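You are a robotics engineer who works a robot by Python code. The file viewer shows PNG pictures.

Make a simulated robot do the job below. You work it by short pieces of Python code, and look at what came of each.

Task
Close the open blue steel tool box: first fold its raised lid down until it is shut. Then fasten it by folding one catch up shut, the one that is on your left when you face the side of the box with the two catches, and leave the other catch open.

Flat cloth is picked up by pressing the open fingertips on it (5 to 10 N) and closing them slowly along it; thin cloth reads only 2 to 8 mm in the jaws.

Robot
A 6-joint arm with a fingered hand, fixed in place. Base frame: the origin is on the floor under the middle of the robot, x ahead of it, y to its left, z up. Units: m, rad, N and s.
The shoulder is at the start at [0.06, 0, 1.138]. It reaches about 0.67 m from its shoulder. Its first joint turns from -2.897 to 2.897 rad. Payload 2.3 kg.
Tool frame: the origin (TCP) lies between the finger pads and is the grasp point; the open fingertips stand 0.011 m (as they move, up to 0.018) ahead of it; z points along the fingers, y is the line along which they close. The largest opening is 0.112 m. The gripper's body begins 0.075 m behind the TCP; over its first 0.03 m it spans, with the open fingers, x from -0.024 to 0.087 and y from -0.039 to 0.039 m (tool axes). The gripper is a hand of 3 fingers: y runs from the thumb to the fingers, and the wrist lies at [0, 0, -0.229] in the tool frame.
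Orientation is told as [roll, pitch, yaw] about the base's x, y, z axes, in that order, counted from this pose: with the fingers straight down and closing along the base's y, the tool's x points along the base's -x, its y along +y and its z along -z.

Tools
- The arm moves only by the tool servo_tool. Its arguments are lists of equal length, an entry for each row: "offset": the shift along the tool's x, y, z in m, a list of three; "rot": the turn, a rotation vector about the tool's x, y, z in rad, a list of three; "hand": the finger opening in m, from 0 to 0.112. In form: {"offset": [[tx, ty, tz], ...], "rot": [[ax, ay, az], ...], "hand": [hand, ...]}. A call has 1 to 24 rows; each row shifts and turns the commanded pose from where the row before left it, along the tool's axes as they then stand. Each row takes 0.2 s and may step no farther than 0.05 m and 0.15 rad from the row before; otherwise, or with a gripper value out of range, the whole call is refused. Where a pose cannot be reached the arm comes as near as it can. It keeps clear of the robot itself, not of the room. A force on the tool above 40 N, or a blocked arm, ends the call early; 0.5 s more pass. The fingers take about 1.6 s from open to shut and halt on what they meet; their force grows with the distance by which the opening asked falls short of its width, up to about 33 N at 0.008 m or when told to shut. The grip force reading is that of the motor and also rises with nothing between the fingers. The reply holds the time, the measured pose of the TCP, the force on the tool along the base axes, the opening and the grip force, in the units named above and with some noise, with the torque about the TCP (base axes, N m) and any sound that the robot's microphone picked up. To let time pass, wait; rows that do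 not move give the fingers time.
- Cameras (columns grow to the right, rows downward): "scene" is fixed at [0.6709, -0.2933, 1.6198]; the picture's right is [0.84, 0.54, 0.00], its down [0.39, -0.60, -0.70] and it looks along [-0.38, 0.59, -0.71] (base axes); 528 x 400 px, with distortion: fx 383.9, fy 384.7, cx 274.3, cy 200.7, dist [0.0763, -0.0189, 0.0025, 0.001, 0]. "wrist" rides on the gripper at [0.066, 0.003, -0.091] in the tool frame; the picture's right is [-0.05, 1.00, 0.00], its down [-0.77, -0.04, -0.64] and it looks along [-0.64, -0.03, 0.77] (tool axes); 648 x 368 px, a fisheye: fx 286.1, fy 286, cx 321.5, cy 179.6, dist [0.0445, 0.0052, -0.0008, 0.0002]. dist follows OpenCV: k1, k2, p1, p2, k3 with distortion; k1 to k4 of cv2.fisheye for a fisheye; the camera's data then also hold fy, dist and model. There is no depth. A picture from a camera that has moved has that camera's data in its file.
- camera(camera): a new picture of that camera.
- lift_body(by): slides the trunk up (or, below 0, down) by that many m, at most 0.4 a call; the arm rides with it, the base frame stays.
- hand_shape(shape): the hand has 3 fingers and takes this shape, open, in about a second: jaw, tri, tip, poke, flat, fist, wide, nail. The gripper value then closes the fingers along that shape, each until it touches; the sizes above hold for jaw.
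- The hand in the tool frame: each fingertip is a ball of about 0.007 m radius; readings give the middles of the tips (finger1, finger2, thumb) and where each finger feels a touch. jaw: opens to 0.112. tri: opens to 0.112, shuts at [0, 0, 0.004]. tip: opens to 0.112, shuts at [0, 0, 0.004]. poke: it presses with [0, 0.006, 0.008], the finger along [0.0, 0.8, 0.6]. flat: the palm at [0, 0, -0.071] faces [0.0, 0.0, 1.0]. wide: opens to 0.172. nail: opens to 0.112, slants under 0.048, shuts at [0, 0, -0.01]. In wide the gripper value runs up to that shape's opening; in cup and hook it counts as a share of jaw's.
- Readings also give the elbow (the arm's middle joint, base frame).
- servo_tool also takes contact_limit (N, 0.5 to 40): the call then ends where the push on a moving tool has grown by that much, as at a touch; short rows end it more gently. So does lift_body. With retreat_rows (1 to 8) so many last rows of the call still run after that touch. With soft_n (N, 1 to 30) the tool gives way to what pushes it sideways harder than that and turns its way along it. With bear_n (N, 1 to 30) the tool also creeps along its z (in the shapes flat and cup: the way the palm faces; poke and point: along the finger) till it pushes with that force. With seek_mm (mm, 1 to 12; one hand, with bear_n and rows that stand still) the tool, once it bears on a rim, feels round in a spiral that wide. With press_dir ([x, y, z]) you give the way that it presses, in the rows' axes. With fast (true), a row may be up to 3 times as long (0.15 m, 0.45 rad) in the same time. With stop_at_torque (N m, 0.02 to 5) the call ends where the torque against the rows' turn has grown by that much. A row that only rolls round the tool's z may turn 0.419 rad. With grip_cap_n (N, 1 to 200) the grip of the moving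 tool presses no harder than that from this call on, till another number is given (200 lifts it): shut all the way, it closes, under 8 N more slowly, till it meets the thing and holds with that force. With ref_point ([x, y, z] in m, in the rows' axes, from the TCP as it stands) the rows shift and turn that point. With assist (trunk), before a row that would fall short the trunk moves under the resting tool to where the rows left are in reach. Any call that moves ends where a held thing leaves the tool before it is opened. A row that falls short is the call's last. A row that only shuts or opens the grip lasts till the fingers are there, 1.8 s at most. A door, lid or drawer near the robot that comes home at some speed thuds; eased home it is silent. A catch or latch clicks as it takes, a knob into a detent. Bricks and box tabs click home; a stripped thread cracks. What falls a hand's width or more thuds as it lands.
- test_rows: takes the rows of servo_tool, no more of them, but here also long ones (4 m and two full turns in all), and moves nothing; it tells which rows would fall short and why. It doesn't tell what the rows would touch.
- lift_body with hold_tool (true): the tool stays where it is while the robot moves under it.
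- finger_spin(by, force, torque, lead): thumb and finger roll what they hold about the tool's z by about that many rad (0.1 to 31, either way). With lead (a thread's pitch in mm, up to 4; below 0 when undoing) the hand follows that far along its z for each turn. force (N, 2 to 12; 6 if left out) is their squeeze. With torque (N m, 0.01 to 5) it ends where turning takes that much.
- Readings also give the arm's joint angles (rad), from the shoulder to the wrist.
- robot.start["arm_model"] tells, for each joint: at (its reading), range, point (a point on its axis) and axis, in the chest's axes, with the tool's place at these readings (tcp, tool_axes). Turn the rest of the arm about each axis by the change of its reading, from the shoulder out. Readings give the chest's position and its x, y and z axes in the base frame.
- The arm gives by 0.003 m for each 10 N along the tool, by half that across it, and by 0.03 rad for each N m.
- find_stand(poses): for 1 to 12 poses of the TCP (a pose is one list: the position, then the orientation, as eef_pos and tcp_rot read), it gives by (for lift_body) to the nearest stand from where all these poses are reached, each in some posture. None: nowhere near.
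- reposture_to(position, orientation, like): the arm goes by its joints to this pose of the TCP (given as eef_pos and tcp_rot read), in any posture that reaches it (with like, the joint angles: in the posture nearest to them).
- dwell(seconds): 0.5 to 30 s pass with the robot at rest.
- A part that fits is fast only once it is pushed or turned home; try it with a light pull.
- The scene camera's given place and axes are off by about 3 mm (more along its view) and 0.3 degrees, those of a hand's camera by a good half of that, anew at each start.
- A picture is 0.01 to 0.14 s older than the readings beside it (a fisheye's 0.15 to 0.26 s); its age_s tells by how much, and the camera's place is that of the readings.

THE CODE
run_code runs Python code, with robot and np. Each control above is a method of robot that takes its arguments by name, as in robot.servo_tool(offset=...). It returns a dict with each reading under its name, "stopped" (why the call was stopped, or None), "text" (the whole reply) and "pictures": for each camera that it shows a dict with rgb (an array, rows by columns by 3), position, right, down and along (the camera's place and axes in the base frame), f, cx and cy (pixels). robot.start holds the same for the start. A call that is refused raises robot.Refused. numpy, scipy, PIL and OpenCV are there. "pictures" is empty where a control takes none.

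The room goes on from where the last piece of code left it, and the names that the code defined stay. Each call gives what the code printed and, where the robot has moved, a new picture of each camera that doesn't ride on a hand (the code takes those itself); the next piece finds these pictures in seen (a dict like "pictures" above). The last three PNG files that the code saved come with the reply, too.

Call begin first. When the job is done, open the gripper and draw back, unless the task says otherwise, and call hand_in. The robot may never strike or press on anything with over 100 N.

Request:
begin()

```text
The code runs in /workdir/runs/start0.
t: 0.0
eef_pos: [0.1868, 0.2117, 1.2494]
tcp_rot: [0.0, 0.0, 0.0]
ft_force: [0.8, -0.2, -0.7]
wrist_torque: [0.02, 0.04, 0.0]
width: 0.1119
finger_force: 0.1
shape: jaw
fingertips: [[0.0097, 0.0618, 0.0059], [-0.0102, 0.062, 0.0054], [-0.0011, -0.0631, 0.0034]]
joint angles: [-1.021, 0.175, 0.0, 0.939, -1.18, 2.735, -1.73]
elbow: [0.099, 0.0595, 1.3553]
trunk travel left (down, up): [-0.493, 0.097]
chest position: [-0.0001, 0.0024, 1.1377]
chest axes: [[1.0, 0.0004, 0.0009], [-0.0004, 1.0, -0.0018], [-0.0009, 0.0018, 1.0]]
at 0 s; pictures: scene
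```

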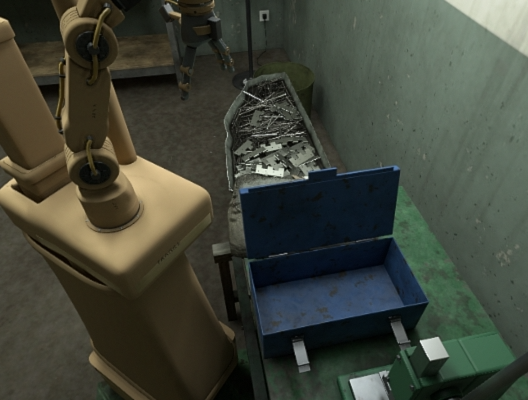

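```python
import cv2, json
from PIL import Image
s=robot.start
print({k:v for k,v in s.items() if k not in('pictures','text')})
p=s['pictures']['scene']
print({k:v for k,v in p.items() if k!='rgb'})
Image.fromarray(p['rgb']).resize((1584,1200),Image.LANCZOS).save('scene0.png')
Image.fromarray(p['rgb'][140:400,200:480]).resize((1400,1300),Image.LANCZOS).save('scene0z.png')
r=robot.camera(camera='wrist')
w=r['pictures']['wrist']
print({k:v for k,v in w.items() if k!='rgb'})
Image.fromarray(w['rgb']).resize((1296,736),Image.LANCZOS).save('w0.png')
```

```text
{'stopped': None, 't': 0.0, 'eef_pos': [0.1868, 0.2117, 1.2494], 'tcp_rot': [0.0, 0.0, 0.0], 'ft_force': [0.8, -0.2, -0.7], 'wrist_torque': [0.02, 0.04, 0.0], 'width': 0.1119, 'finger_force': 0.1, 'shape': 'jaw', 'fingertips': [[0.0097, 0.0618, 0.0059], [-0.0102, 0.062, 0.0054], [-0.0011, -0.0631, 0.0034]], 'joint angles': [-1.021, 0.175, 0.0, 0.939, -1.18, 2.735, -1.73], 'elbow': [0.099, 0.0595, 1.3553], 'trunk travel left (down, up)': [-0.493, 0.097], 'chest position': [-0.0001, 0.0024, 1.1377], 'chest axes': [[1.0, 0.0004, 0.0009], [-0.0004, 1.0, -0.0018], [-0.0009, 0.0018, 1.0]], 'arm_model': {'at': [-1.02084, 0.17523, 0.0, 0.93986, -1.17897, 2.73545, -1.72962], 'range': [[-2.86234, 2.86234], [-1.46608, 2.05949], [0.0, 0.0], [0.03491, 2.56563], [-2.86234, 2.86234], [-2.86234, 2.86234], [-3.00197, 3.00197]], 'point': [[0.0609, -0.0018, -0.1412], [0.061, -0.002, 0.0], [0.0673, 0.0081, 0.0676], [0.0975, 0.0568, 0.2202], [0.1224, 0.0972, 0.2769], [0.1898, 0.207, 0.3402], [0.1898, 0.2073, 0.2702]], 'axis': [[-0.0009, 0.0018, -1.0], [-0.8526, 0.5226, 0.0017], [0.0, 0.0, 0.0], [-0.8526, 0.5226, 0.0017], [0.4697, 0.7648, 0.441], [0.1364, 0.8569, -0.4972], [-0.001, 0.0037, -1.0]], 'slides': [False, False, False, False, False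, False, False], 'tcp': [0.1896, 0.2079, 0.1115], 'tool_axes': [[-1.0, 0.0, 0.001], [0.0001, 1.0, 0.0037], [-0.001, 0.0037, -1.0]]}}
{'position': array([ 0.6709, -0.2933,  1.6198]), 'right': array([0.8399, 0.5427, 0.    ]), 'down': array([ 0.388 , -0.6004, -0.6993]), 'along': array([-0.3795,  0.5873, -0.7149]), 'f': 383.9, 'cx': 274.3, 'cy': 200.7, 'fy': 384.7, 'dist': array([ 0.0763, -0.0189,  0.0025,  0.001 ,  0.    ]), 'model': 'radial', 'age_s': 0.129}
{'position': array([0.1205, 0.2148, 1.3409]), 'right': array([4.680e-02, 9.989e-01, 4.000e-04]), 'down': array([ 0.7708, -0.0364,  0.6361]), 'along': array([ 0.6354, -0.0295, -0.7716]), 'f': 286.1, 'cx': 321.5, 'cy': 179.6, 'fy': 286.0, 'dist': array([ 0.0445,  0.0052, -0.0008,  0.0002]), 'model': 'fisheye', 'age_s': 0.188}
at 0 s; pictures: scene0.png, scene0z.png, w0.png
```

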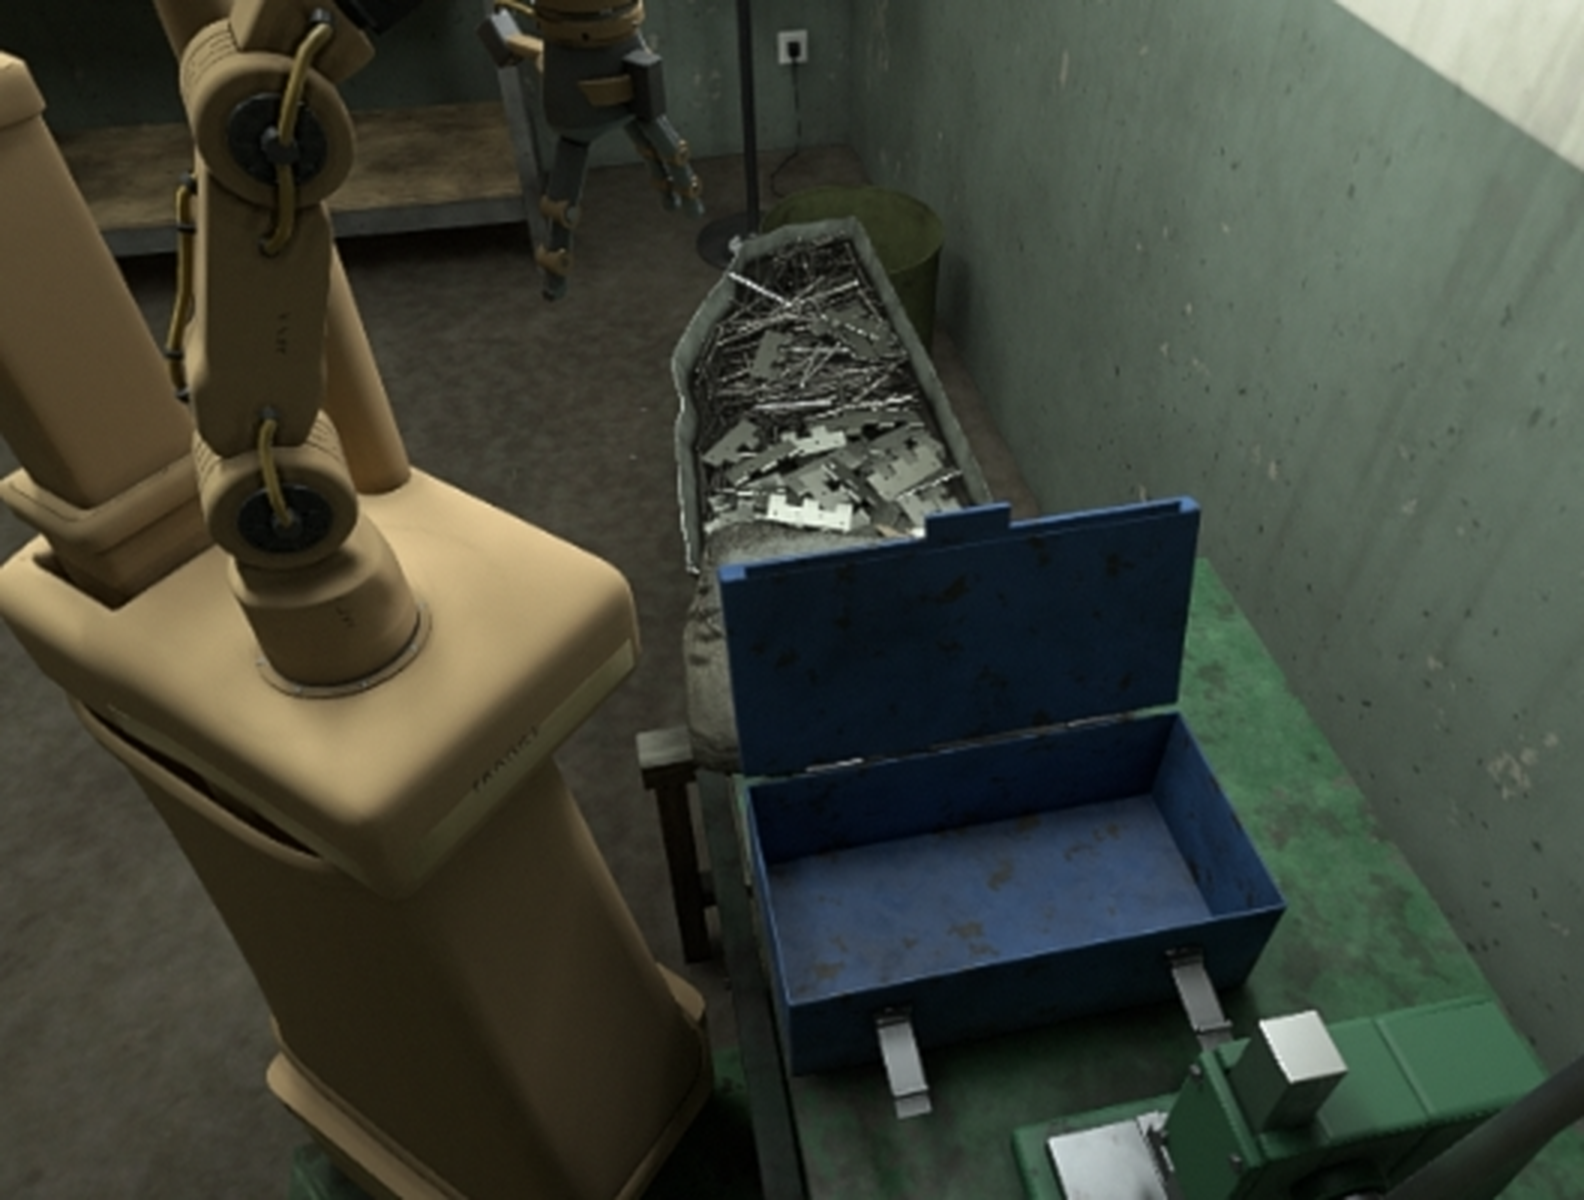

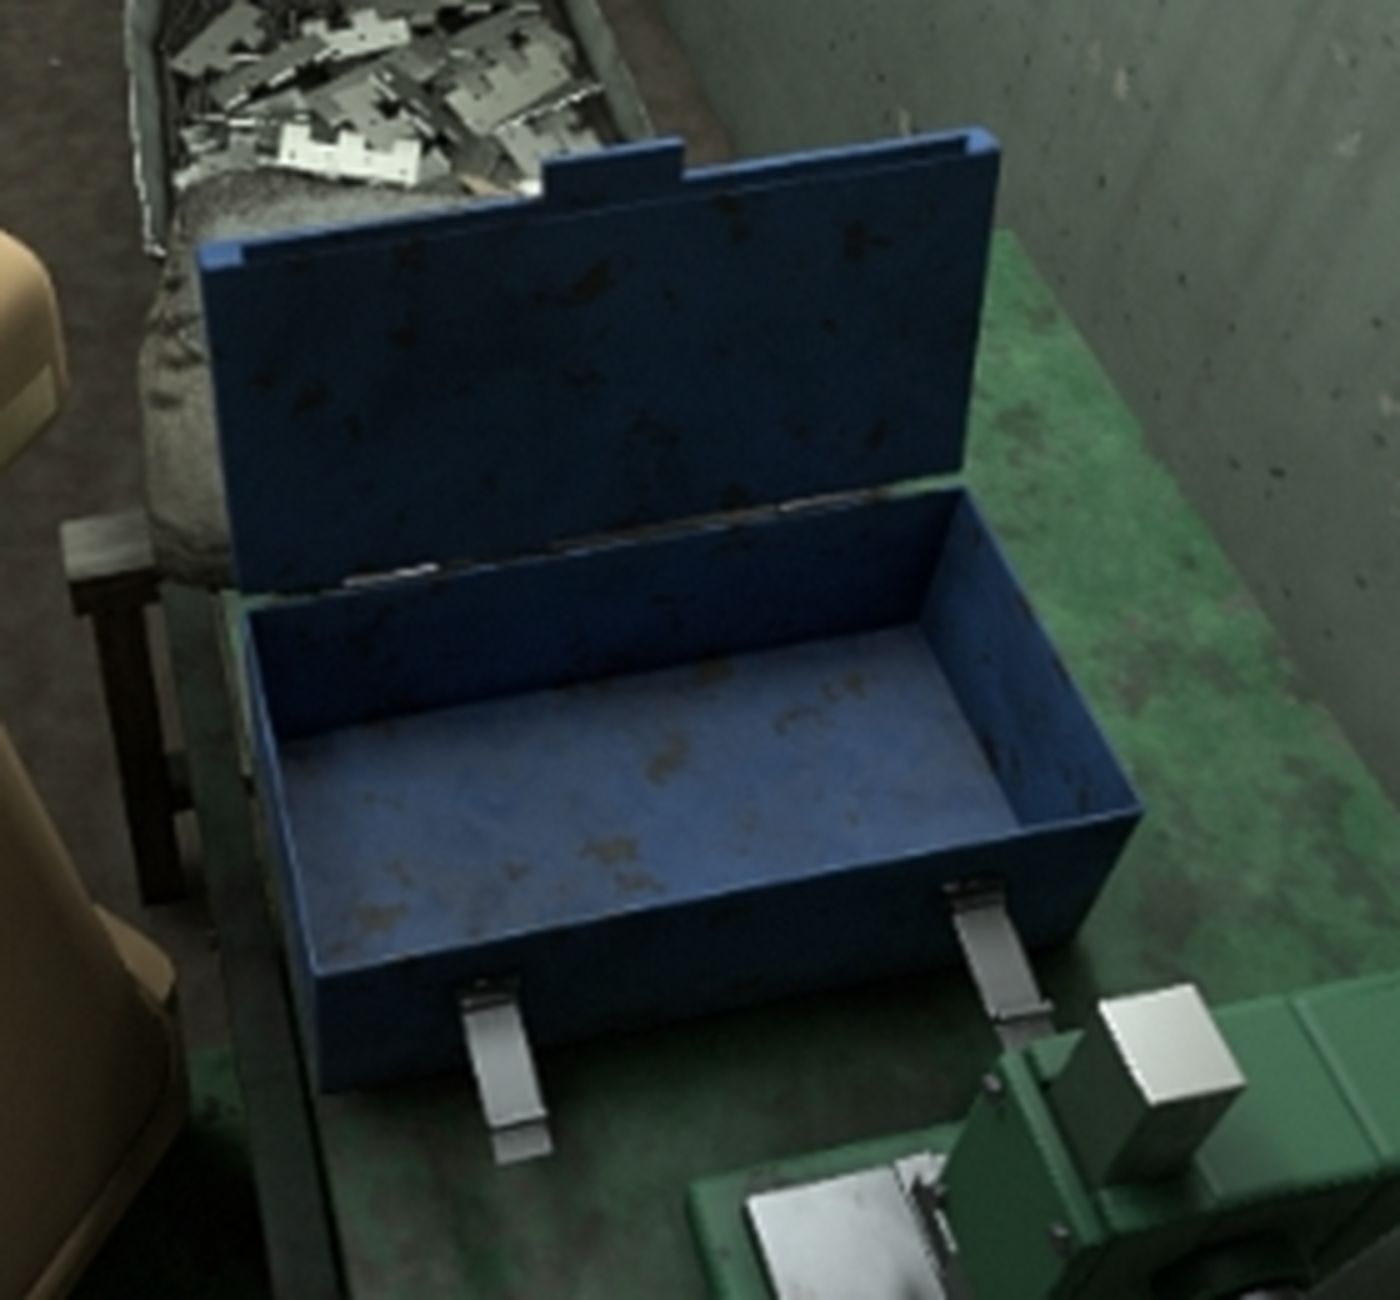

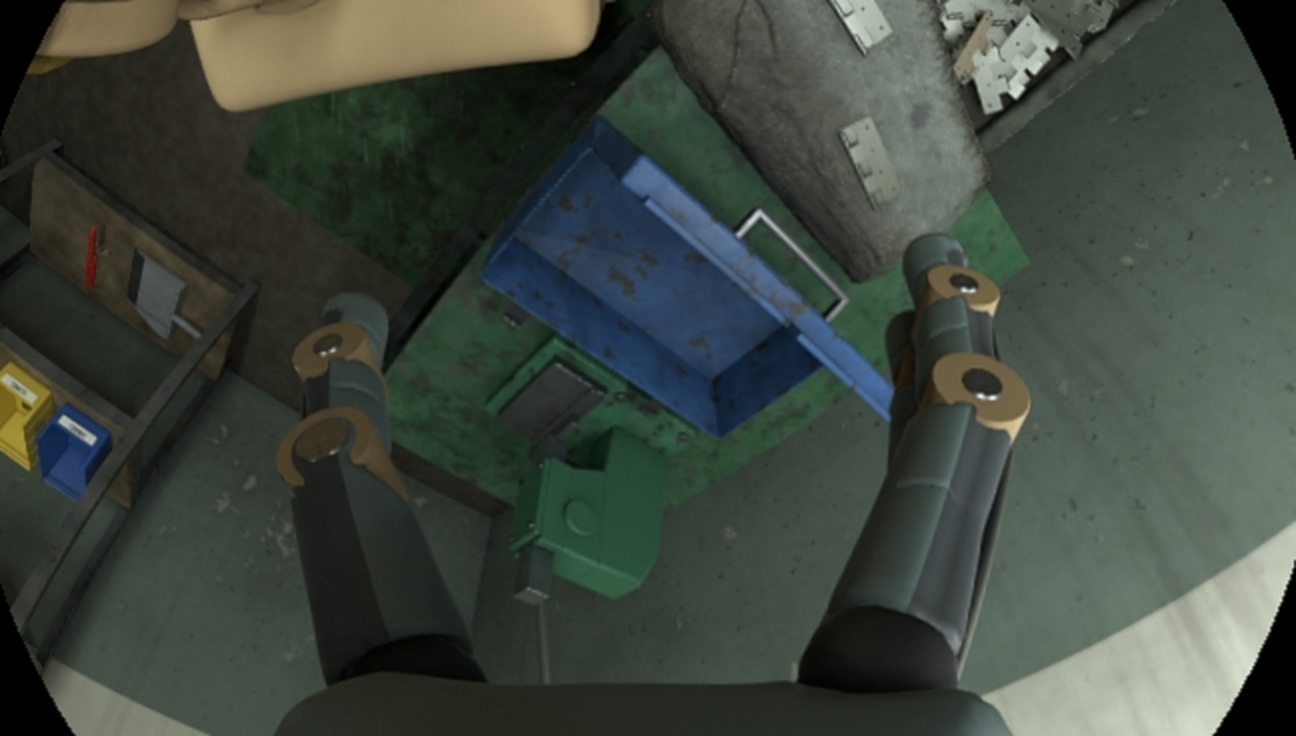

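```python
from scipy.spatial.transform import Rotation as Rot
from scipy.optimize import least_squares
np.set_printoptions(precision=4,suppress=True,linewidth=150)
def KD(c):
    return np.array([[c['f'],0,c['cx']],[0,c.get('fy',c['f']),c['cy']],[0,0,1.]]),np.array(c['dist'],float)
def camR(c): return np.stack([c['right'],c['down'],c['along']],1)
def ray(c,u,v):
    K,D=KD(c); pt=np.array([[[u,v]]],float)
    if c['model']=='fisheye':
        x=(u-K[0,2])/K[0,0]; y=(v-K[1,2])/K[1,1]; td=np.hypot(x,y); th=td
        for i in range(30): th=td/(1+D[0]*th**2+D[1]*th**4+D[2]*th**6+D[3]*th**8)
        d=np.array([x/max(td,1e-9)*np.sin(th),y/max(td,1e-9)*np.sin(th),np.cos(th)])
    else:
        n=cv2.undistortPoints(pt,K,D)[0,0]; d=np.array([n[0],n[1],1.])
    d=camR(c)@d; return np.array(c['position']),d/np.linalg.norm(d)
def proj(c,P):
    K,D=KD(c); P=np.atleast_2d(P); Q=(P-c['position'])@camR(c)
    if c['model']=='fisheye':
        r=np.hypot(Q[:,0],Q[:,1]); th=np.arctan2(r,Q[:,2]); td=th*(1+D[0]*th**2+D[1]*th**4+D[2]*th**6+D[3]*th**8)
        return np.stack([K[0,0]*td*Q[:,0]/r+K[0,2],K[1,1]*td*Q[:,1]/r+K[1,2]],1)
    return cv2.projectPoints(Q.reshape(-1,1,3),np.zeros(3),np.zeros(3),K,D)[0].reshape(-1,2)
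def tri(*obs):
    A=np.zeros((3,3));b=np.zeros(3);rs=[]
    for c,u,v in obs:
        o,d=ray(c,u,v);M=np.eye(3)-np.outer(d,d);A+=M;b+=M@o;rs.append((o,M))
    P=np.linalg.solve(A,b); return P,[round(float(np.linalg.norm(M@(P-o))),4) for o,M in rs]
def onz(c,u,v,z):
    o,d=ray(c,u,v); return o+d*(z-o[2])/d[2]
S0=p;W0=w
sz=lambda x,y:((x+.5)/5-.5+200,(y+.5)/5-.5+140)
wz=lambda x,y:((x+.5)/2-.5,(y+.5)/2-.5)
for n,a,b in [('FL',(316,978),(482,275)),('FR',(1143,808),(720,436)),('BL',(246,610),(598,120)),('lidTL',(200,245),(641,156)),('tabL',(545,157),(645,200)),('tabR',(682,140),(795,335)),('catchL',(522,1158),(512,322)),('floorFR',(1020,825),(715,378))]:
    print(n,tri((S0,*sz(*a)),(W0,*wz(*b))))
Image.fromarray(w['rgb'][30:270,200:480]).resize((1400,1200),Image.LANCZOS).save('w0.png')
```

```text
FL (array([0.4374, 0.0187, 0.7964]), [0.0013, 0.0013])
FR (array([0.7156, 0.2977, 0.7972]), [0.004, 0.004])
BL (array([0.2826, 0.1684, 0.7736]), [0.0081, 0.0081])
lidTL (array([0.2446, 0.21  , 0.9903]), [0.0031, 0.0031])
tabL (array([0.3243, 0.2567, 1.018 ]), [0.0751, 0.0751])
tabR (array([0.4041, 0.3426, 1.0086]), [0.0318, 0.0318])
catchL (array([0.5438, 0.023 , 0.7398]), [0.0007, 0.0007])
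floorFR (array([0.6692, 0.2983, 0.7303]), [0.0081, 0.0081])
at 0 s; pictures: w0.png
```

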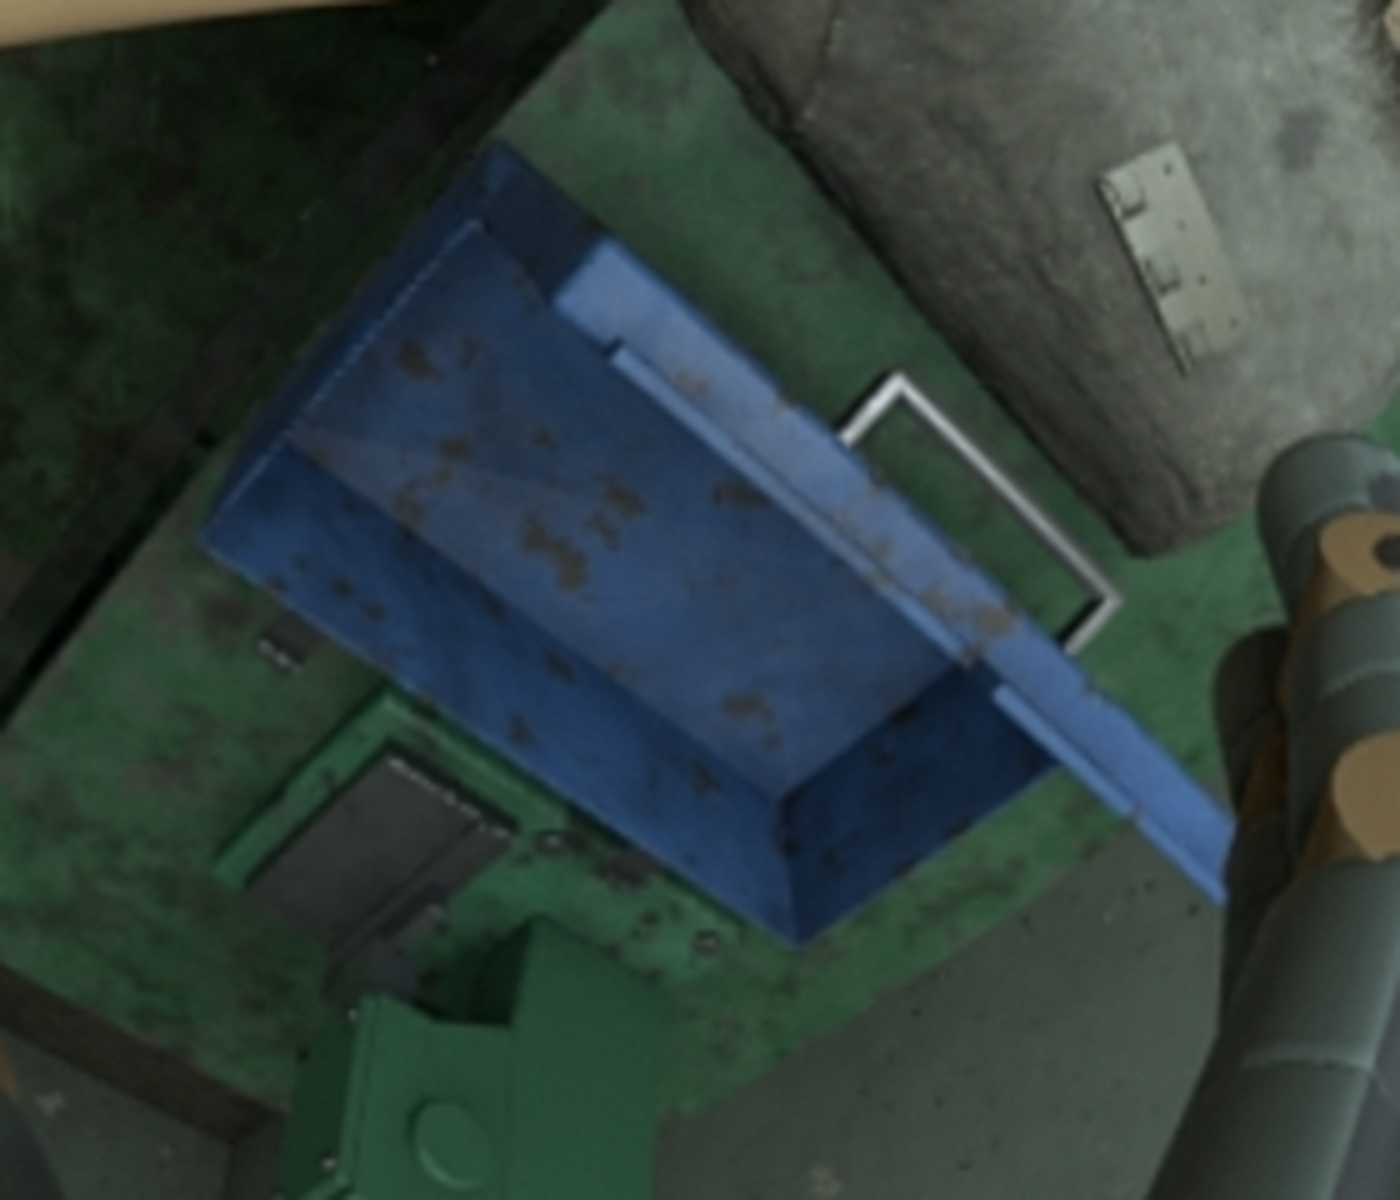

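```python
R0=np.diag([-1.,1,-1])
def rpy2R(r): return Rot.from_euler('xyz',r).as_matrix()@R0
def R2rpy(R): return Rot.from_matrix(R@R0).as_euler('xyz')
state={'p':np.array(s['eef_pos']),'R':rpy2R(s['tcp_rot']),'hand':0.112}
last=None
def upd(r,show=True):
    global last
    last=r
    state['p']=np.array(r['eef_pos']);state['R']=rpy2R(r['tcp_rot'])
    if show: print('t',r['t'],'p',r['eef_pos'],'rot',r['tcp_rot'],'F',r['ft_force'],'T',r['wrist_torque'],'w',r['width'],'ff',r['finger_force'],'q',r['joint angles'],'stop',r['stopped'], {k:r[k] for k in r if 'sound' in k or 'touch' in k})
    return r
def mkrows(poses,p0=None,R_0=None,hand=None,ds=0.04,da=0.12):
    p=state['p'] if p0 is None else p0; R=state['R'] if R_0 is None else R_0
    off=[];rot=[];h=[]
    for (p1,R1) in poses:
        p1=np.array(p1,float); rv=Rot.from_matrix(R.T@R1).as_rotvec()
        n=int(max(1,np.ceil(np.linalg.norm(p1-p)/ds-1e-6),np.ceil(np.linalg.norm(rv)/da-1e-6)))
        dp=(p1-p)/n; dR=Rot.from_rotvec(rv/n).as_matrix()
        for i in range(n):
            off.append((R.T@dp).tolist());rot.append((rv/n).tolist());h.append(state['hand'] if hand is None else hand)
            R=R@dR
        p=p1;R=R1
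    return dict(offset=off,rot=rot,hand=h)
def test(poses,**k):
    rows=mkrows(poses,ds=0.3,da=0.6,**k)
    r=robot.test_rows(**rows); return r['text']
def go(p,R=None,hand=None,ds=0.04,da=0.12,show=True,**kw):
    if R is None:R=state['R']
    if hand is not None: state['hand']=hand
    return path([(p,R)],ds=ds,da=da,show=show,**kw)
def path(poses,ds=0.04,da=0.12,show=True,**kw):
    rows=mkrows(poses,ds=ds,da=da)
    n=len(rows['hand'])
    for i in range(0,n,24):
        r=robot.servo_tool(**{k:v[i:i+24] for k,v in rows.items()},**kw)
        upd(r,show)
        if r['stopped']: print(r['text']);break
    return r
def wpic(name='w.png',sc=2):
    w=robot.camera(camera='wrist')['pictures']['wrist']
    if name: Image.fromarray(w['rgb']).resize((648*sc,368*sc),Image.LANCZOS).save(name)
    return w
def spic(name='s.png',box=(180,60,528,400),sc=4):
    w=robot.camera(camera='scene')['pictures']['scene']
    if name: crop(w,box,sc,name)
    return w
def crop(c,box,sc,name,gamma=1.0):
    im=c['rgb'][box[1]:box[3],box[0]:box[2]]
    im=(255*(im/255.)**gamma).astype(np.uint8)
    Image.fromarray(im).resize((im.shape[1]*sc,im.shape[0]*sc),Image.LANCZOS).save(name)
def cz(box,sc): return lambda x,y:((x+.5)/sc-.5+box[0],(y+.5)/sc-.5+box[1])
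print(test([([0.3,0.05,1.2],rpy2R([0,0,0]))]))
print(test([([0.33,-0.08,1.15],rpy2R([0,0,0.6]))]))
print(robot.find_stand(poses=[[0.54,0.02,0.76,0,0,0.78]])['text'])
```

```text
every row is in reach
fingertips at the last pose, as now bent (base frame): [[0.292, 0.111, 1.194], [0.312, 0.111, 1.194], [0.302, -0.014, 1.195]]
would fall short: row 2 (row 2: joint 6 at its end (1 is at the shoulder); short by 0.006 m and 0.017 rad; another posture of the arm reaches the last pose; with assist the robot looks for a place from which the rows are in reach)
fingertips at the last pose, as now bent (base frame): [[0.288, -0.035, 1.144], [0.305, -0.024, 1.144], [0.367, -0.133, 1.145]]
by: None
at 0 s; pictures: scene
```

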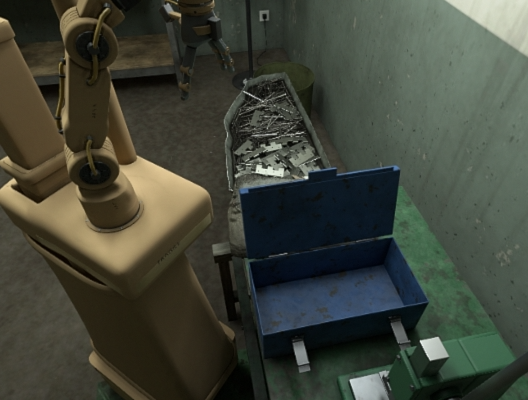

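```python
am=s['arm_model']; AT=np.array(am['at']); RNG=np.array(am['range']); PT=np.array(am['point']); AX=np.array(am['axis'])
AX=np.array([a/np.linalg.norm(a) if np.linalg.norm(a)>0 else a for a in AX])
TCP0=np.array(am['tcp']); TA=np.array(am['tool_axes']).T
U_,_,V_=np.linalg.svd(TA);TA=U_@V_
def fk(q,zc=None,full=False):
    C=np.array(last['chest position'] if last else s['chest position']).copy()
    if zc is not None: C[2]=zc
    R=np.eye(3);t=np.zeros(3);pts=[]
    for i in range(7):
        pts.append(R@PT[i]+t+C)
        Ri=Rot.from_rotvec(AX[i]*(q[i]-AT[i])).as_matrix()
        t=t+R@(PT[i]-Ri@PT[i]);R=R@Ri
    if full: return R@TCP0+t+C,R@TA,np.array(pts)
    return R@TCP0+t+C,R@TA
IDX=[0,1,3,4,5,6]
def ik(p,R,q0,zc=None):
    def f(x):
        q=np.zeros(7);q[IDX]=x;pp,RR=fk(q,zc)
        return np.r_[pp-p,0.2*Rot.from_matrix(R.T@RR).as_rotvec()]
    x0=np.clip(np.array(q0)[IDX],RNG[IDX,0]+1e-3,RNG[IDX,1]-1e-3)
    r=least_squares(f,x0,bounds=(RNG[IDX,0],RNG[IDX,1]),max_nfev=60)
    q=np.zeros(7);q[IDX]=r.x
    return q,np.linalg.norm(r.fun)
def ikall(p,R,zc=None,n=20):
    sols=[];rs=np.random.RandomState(0)
    for i in range(n):
        q0=RNG[:,0]+rs.rand(7)*(RNG[:,1]-RNG[:,0])
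        q0[0]=-np.arctan2(p[1],p[0]-.06)+rs.randn()*.3
        q,e=ik(p,R,q0,zc)
        if e<1e-3 and not any(np.abs(q-x).max()<.05 for x in sols): sols.append(q)
    return sols
print(fk(AT,full=True))
for zc in [1.138,1.0,0.9,0.8]:
    print(zc,ikall(np.array([.54,.02,.76]),rpy2R([0,0,.78]),zc))
print(robot.find_stand(poses=[[0.54,0.02,0.76,0,0,0.78]]))
```

```text
(array([0.1895, 0.2103, 1.2492]), array([[-1.    ,  0.0001, -0.001 ],
       [ 0.    ,  1.    ,  0.0037],
       [ 0.001 ,  0.0037, -1.    ]]), array([[0.0608, 0.0006, 0.9965],
       [0.0609, 0.0004, 1.1377],
       [0.0672, 0.0105, 1.2053],
       [0.0974, 0.0592, 1.3579],
       [0.1223, 0.0996, 1.4146],
       [0.1897, 0.2094, 1.4779],
       [0.1897, 0.2097, 1.4079]]))
1.138 []
1.0 []
0.9 []
0.8 []
{'stopped': None, 'text': 'by: None', 'by': None, 'pictures': {}}
at 0 s; pictures: scene
```

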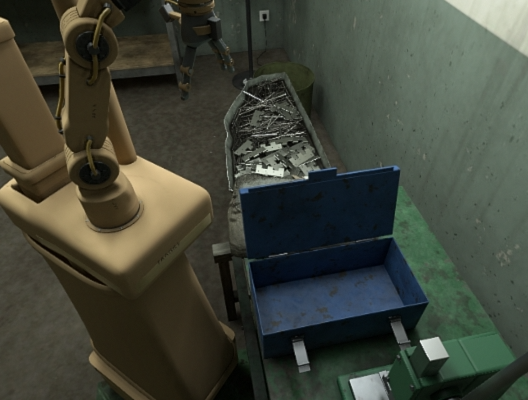

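```python
def chk(poses,q0=None,zc=None,ds=0.03,da=0.1,p0=None,R_0=None,verbose=True):
    q=np.array(last['joint angles'] if (q0 is None and last) else (AT if q0 is None else q0))
    p,R=fk(q,zc); worst=0
    for (p1,R1) in poses:
        p1=np.array(p1,float); rv=Rot.from_matrix(R.T@R1).as_rotvec()
        n=int(max(1,np.ceil(np.linalg.norm(p1-p)/ds),np.ceil(np.linalg.norm(rv)/da)))
        mx=0;we=0
        for i in range(1,n+1):
            qn,e=ik(p+(p1-p)*i/n,R@Rot.from_rotvec(rv*i/n).as_matrix(),q,zc); mx=max(mx,np.abs(qn-q).max()); q=qn; we=max(we,e)
        p,R=p1,R1; worst=max(worst,we)
        if verbose: print(np.round(p1,3),'q',np.round(q,2),'err %.4f maxstep %.2f'%(we,mx))
    return q,worst
chk([([0.3,0.05,1.2],rpy2R([0,0,0])),([0.3,0.05,1.12],rpy2R([0,-0.2,0.3])),([0.36,-0.05,1.1],rpy2R([0,-0.2,0.6]))])
print(ikall(np.array([0.3,0.05,1.12]),rpy2R([0,-0.2,0.78])))
print(ikall(np.array([0.3,0.05,1.12]),rpy2R([0,0,0.78])))
```

```text
[0.3  0.05 1.2 ] q [-0.21  0.05  0.    1.36 -0.75  2.15 -2.11] err 0.0000 maxstep 0.17
[0.3  0.05 1.12] q [-0.18 -0.19  0.    2.01 -0.35  1.32 -2.06] err 0.0000 maxstep 0.24
[ 0.36 -0.05  1.1 ] q [ 0.28  0.14  0.    1.74 -0.21  1.34 -2.89] err 0.0000 maxstep 0.23
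[array([-0.087 , -0.1502,  0.    ,  1.9756, -0.2533,  1.3757, -2.6985]), array([-0.0875, -0.1497,  0.    ,  1.9747, -2.6149, -1.3759,  1.2236])]
[array([-0.2062,  0.0064,  0.    ,  1.7877, -0.481 ,  1.6085, -2.6231]), array([-0.2067,  0.0069,  0.    ,  1.7869, -2.6644, -1.6086,  1.477 ])]
at 0 s; pictures: none, as the robot has not moved
```

```python
go([0.3,0.05,1.2],rpy2R([0,0,0]))
go([0.3,0.05,1.12],rpy2R([0,0,0.7]))
robot.dwell(seconds=0.5)
W1=wpic('w1.png')
go([0.36,-0.06,1.1],rpy2R([0,0,0.5]))
robot.dwell(seconds=0.5)
W2=wpic('w2.png')
```

```text
t 2.3 p [0.3013, 0.0493, 1.1983] rot [0.0, -0.002, 0.0] F [0.0, 0.4, 0.4] T [0.0, -0.03, 0.01] w 0.1119 ff 0.0 q [-0.19, 0.061, 0.0, 1.351, -0.744, 2.147, -2.124] stop None {}
t 3.9 p [0.3011, 0.0508, 1.121] rot [0.001, 0.006, 0.702] F [0.7, -0.4, 0.7] T [0.01, -0.02, -0.01] w 0.1119 ff 0.0 q [-0.195, 0.021, 0.0, 1.765, -0.487, 1.627, -2.564] stop None {}
t 5.7 p [0.3594, -0.0614, 1.0996] rot [0.003, -0.003, 0.498] F [0.5, 0.9, 0.5] T [-0.02, 0.03, -0.04] w 0.1119 ff 0.1 q [0.209, 0.291, 0.0, 1.515, -0.468, 1.597, -2.752] stop None {}
at 6 s; pictures: scene, w1.png, w2.png
```

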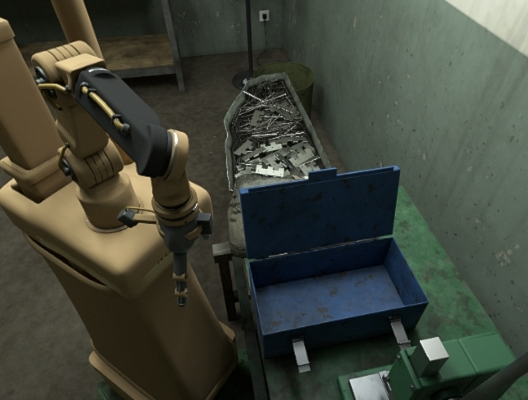

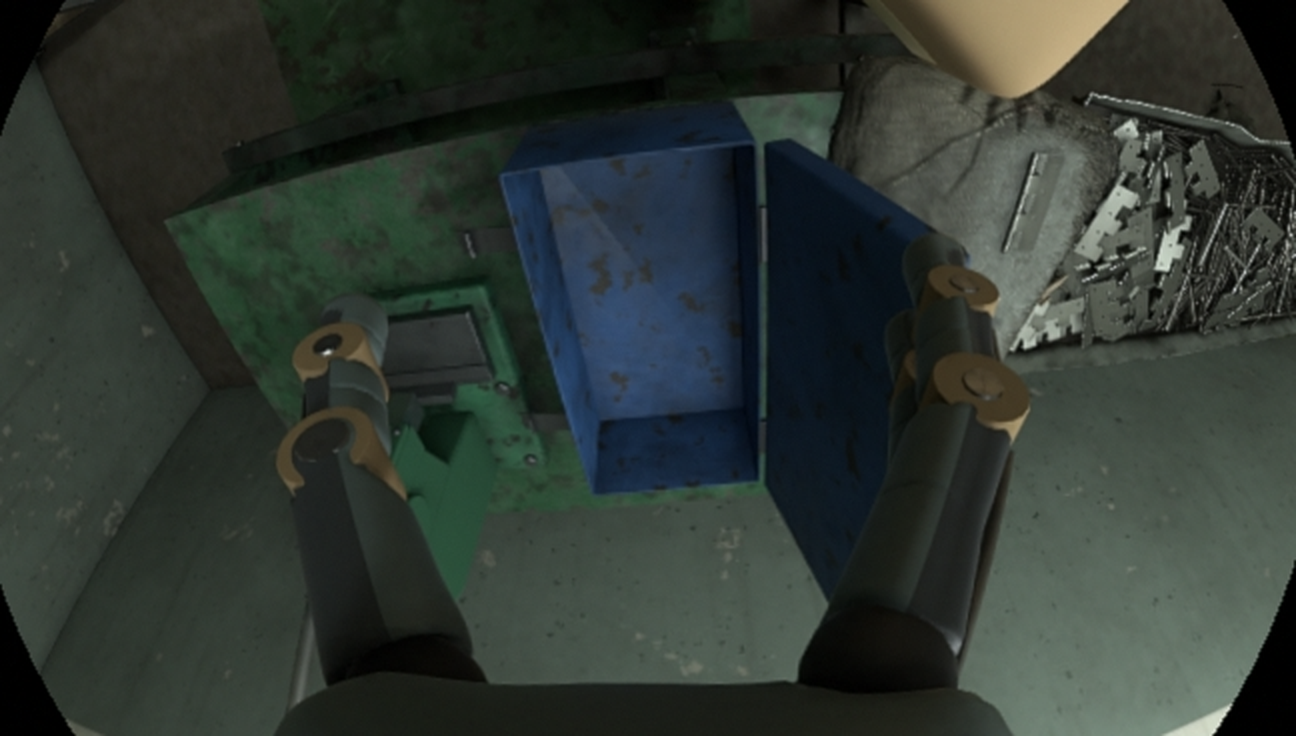

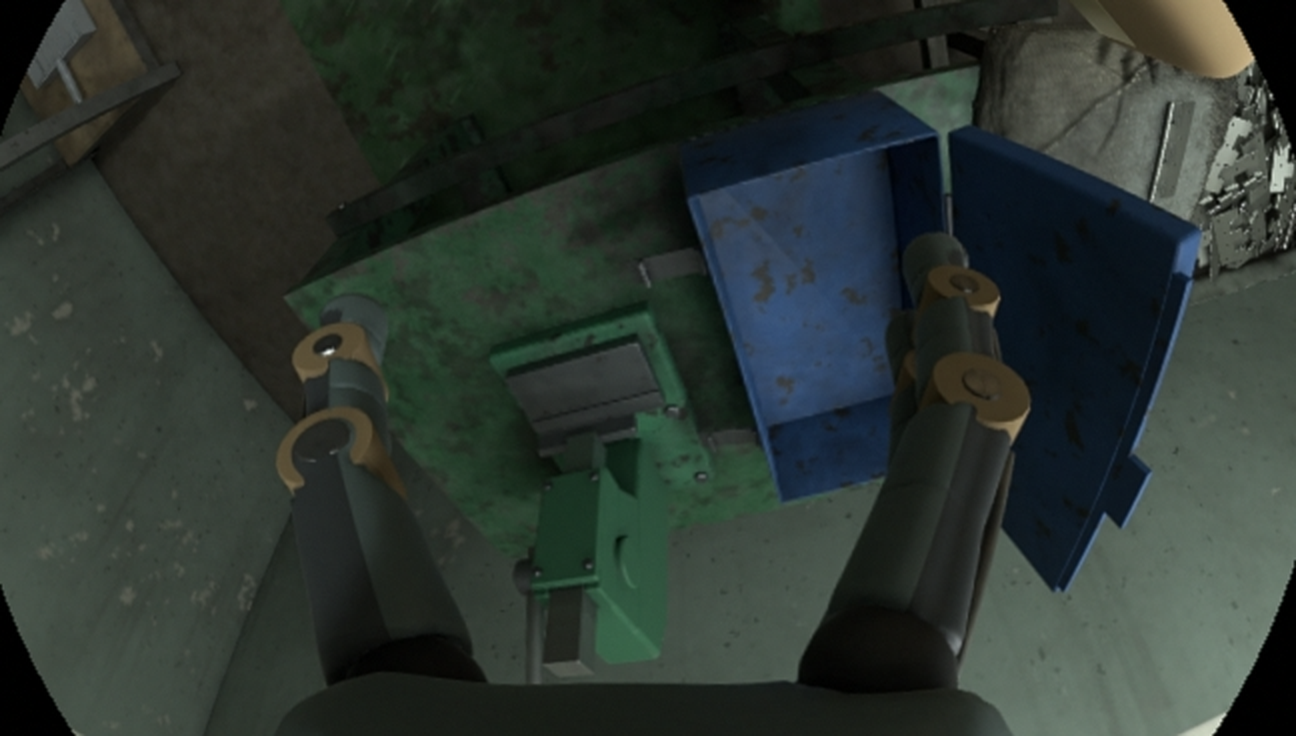

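```python
crop(W1,(220,30,500,310),5,'a.png',0.6)
crop(W2,(300,30,610,310),5,'b.png',0.6)
crop(S0,(220,150,450,390),6,'c.png',0.6)
```

```text
at 6 s; pictures: a.png, b.png, c.png
```

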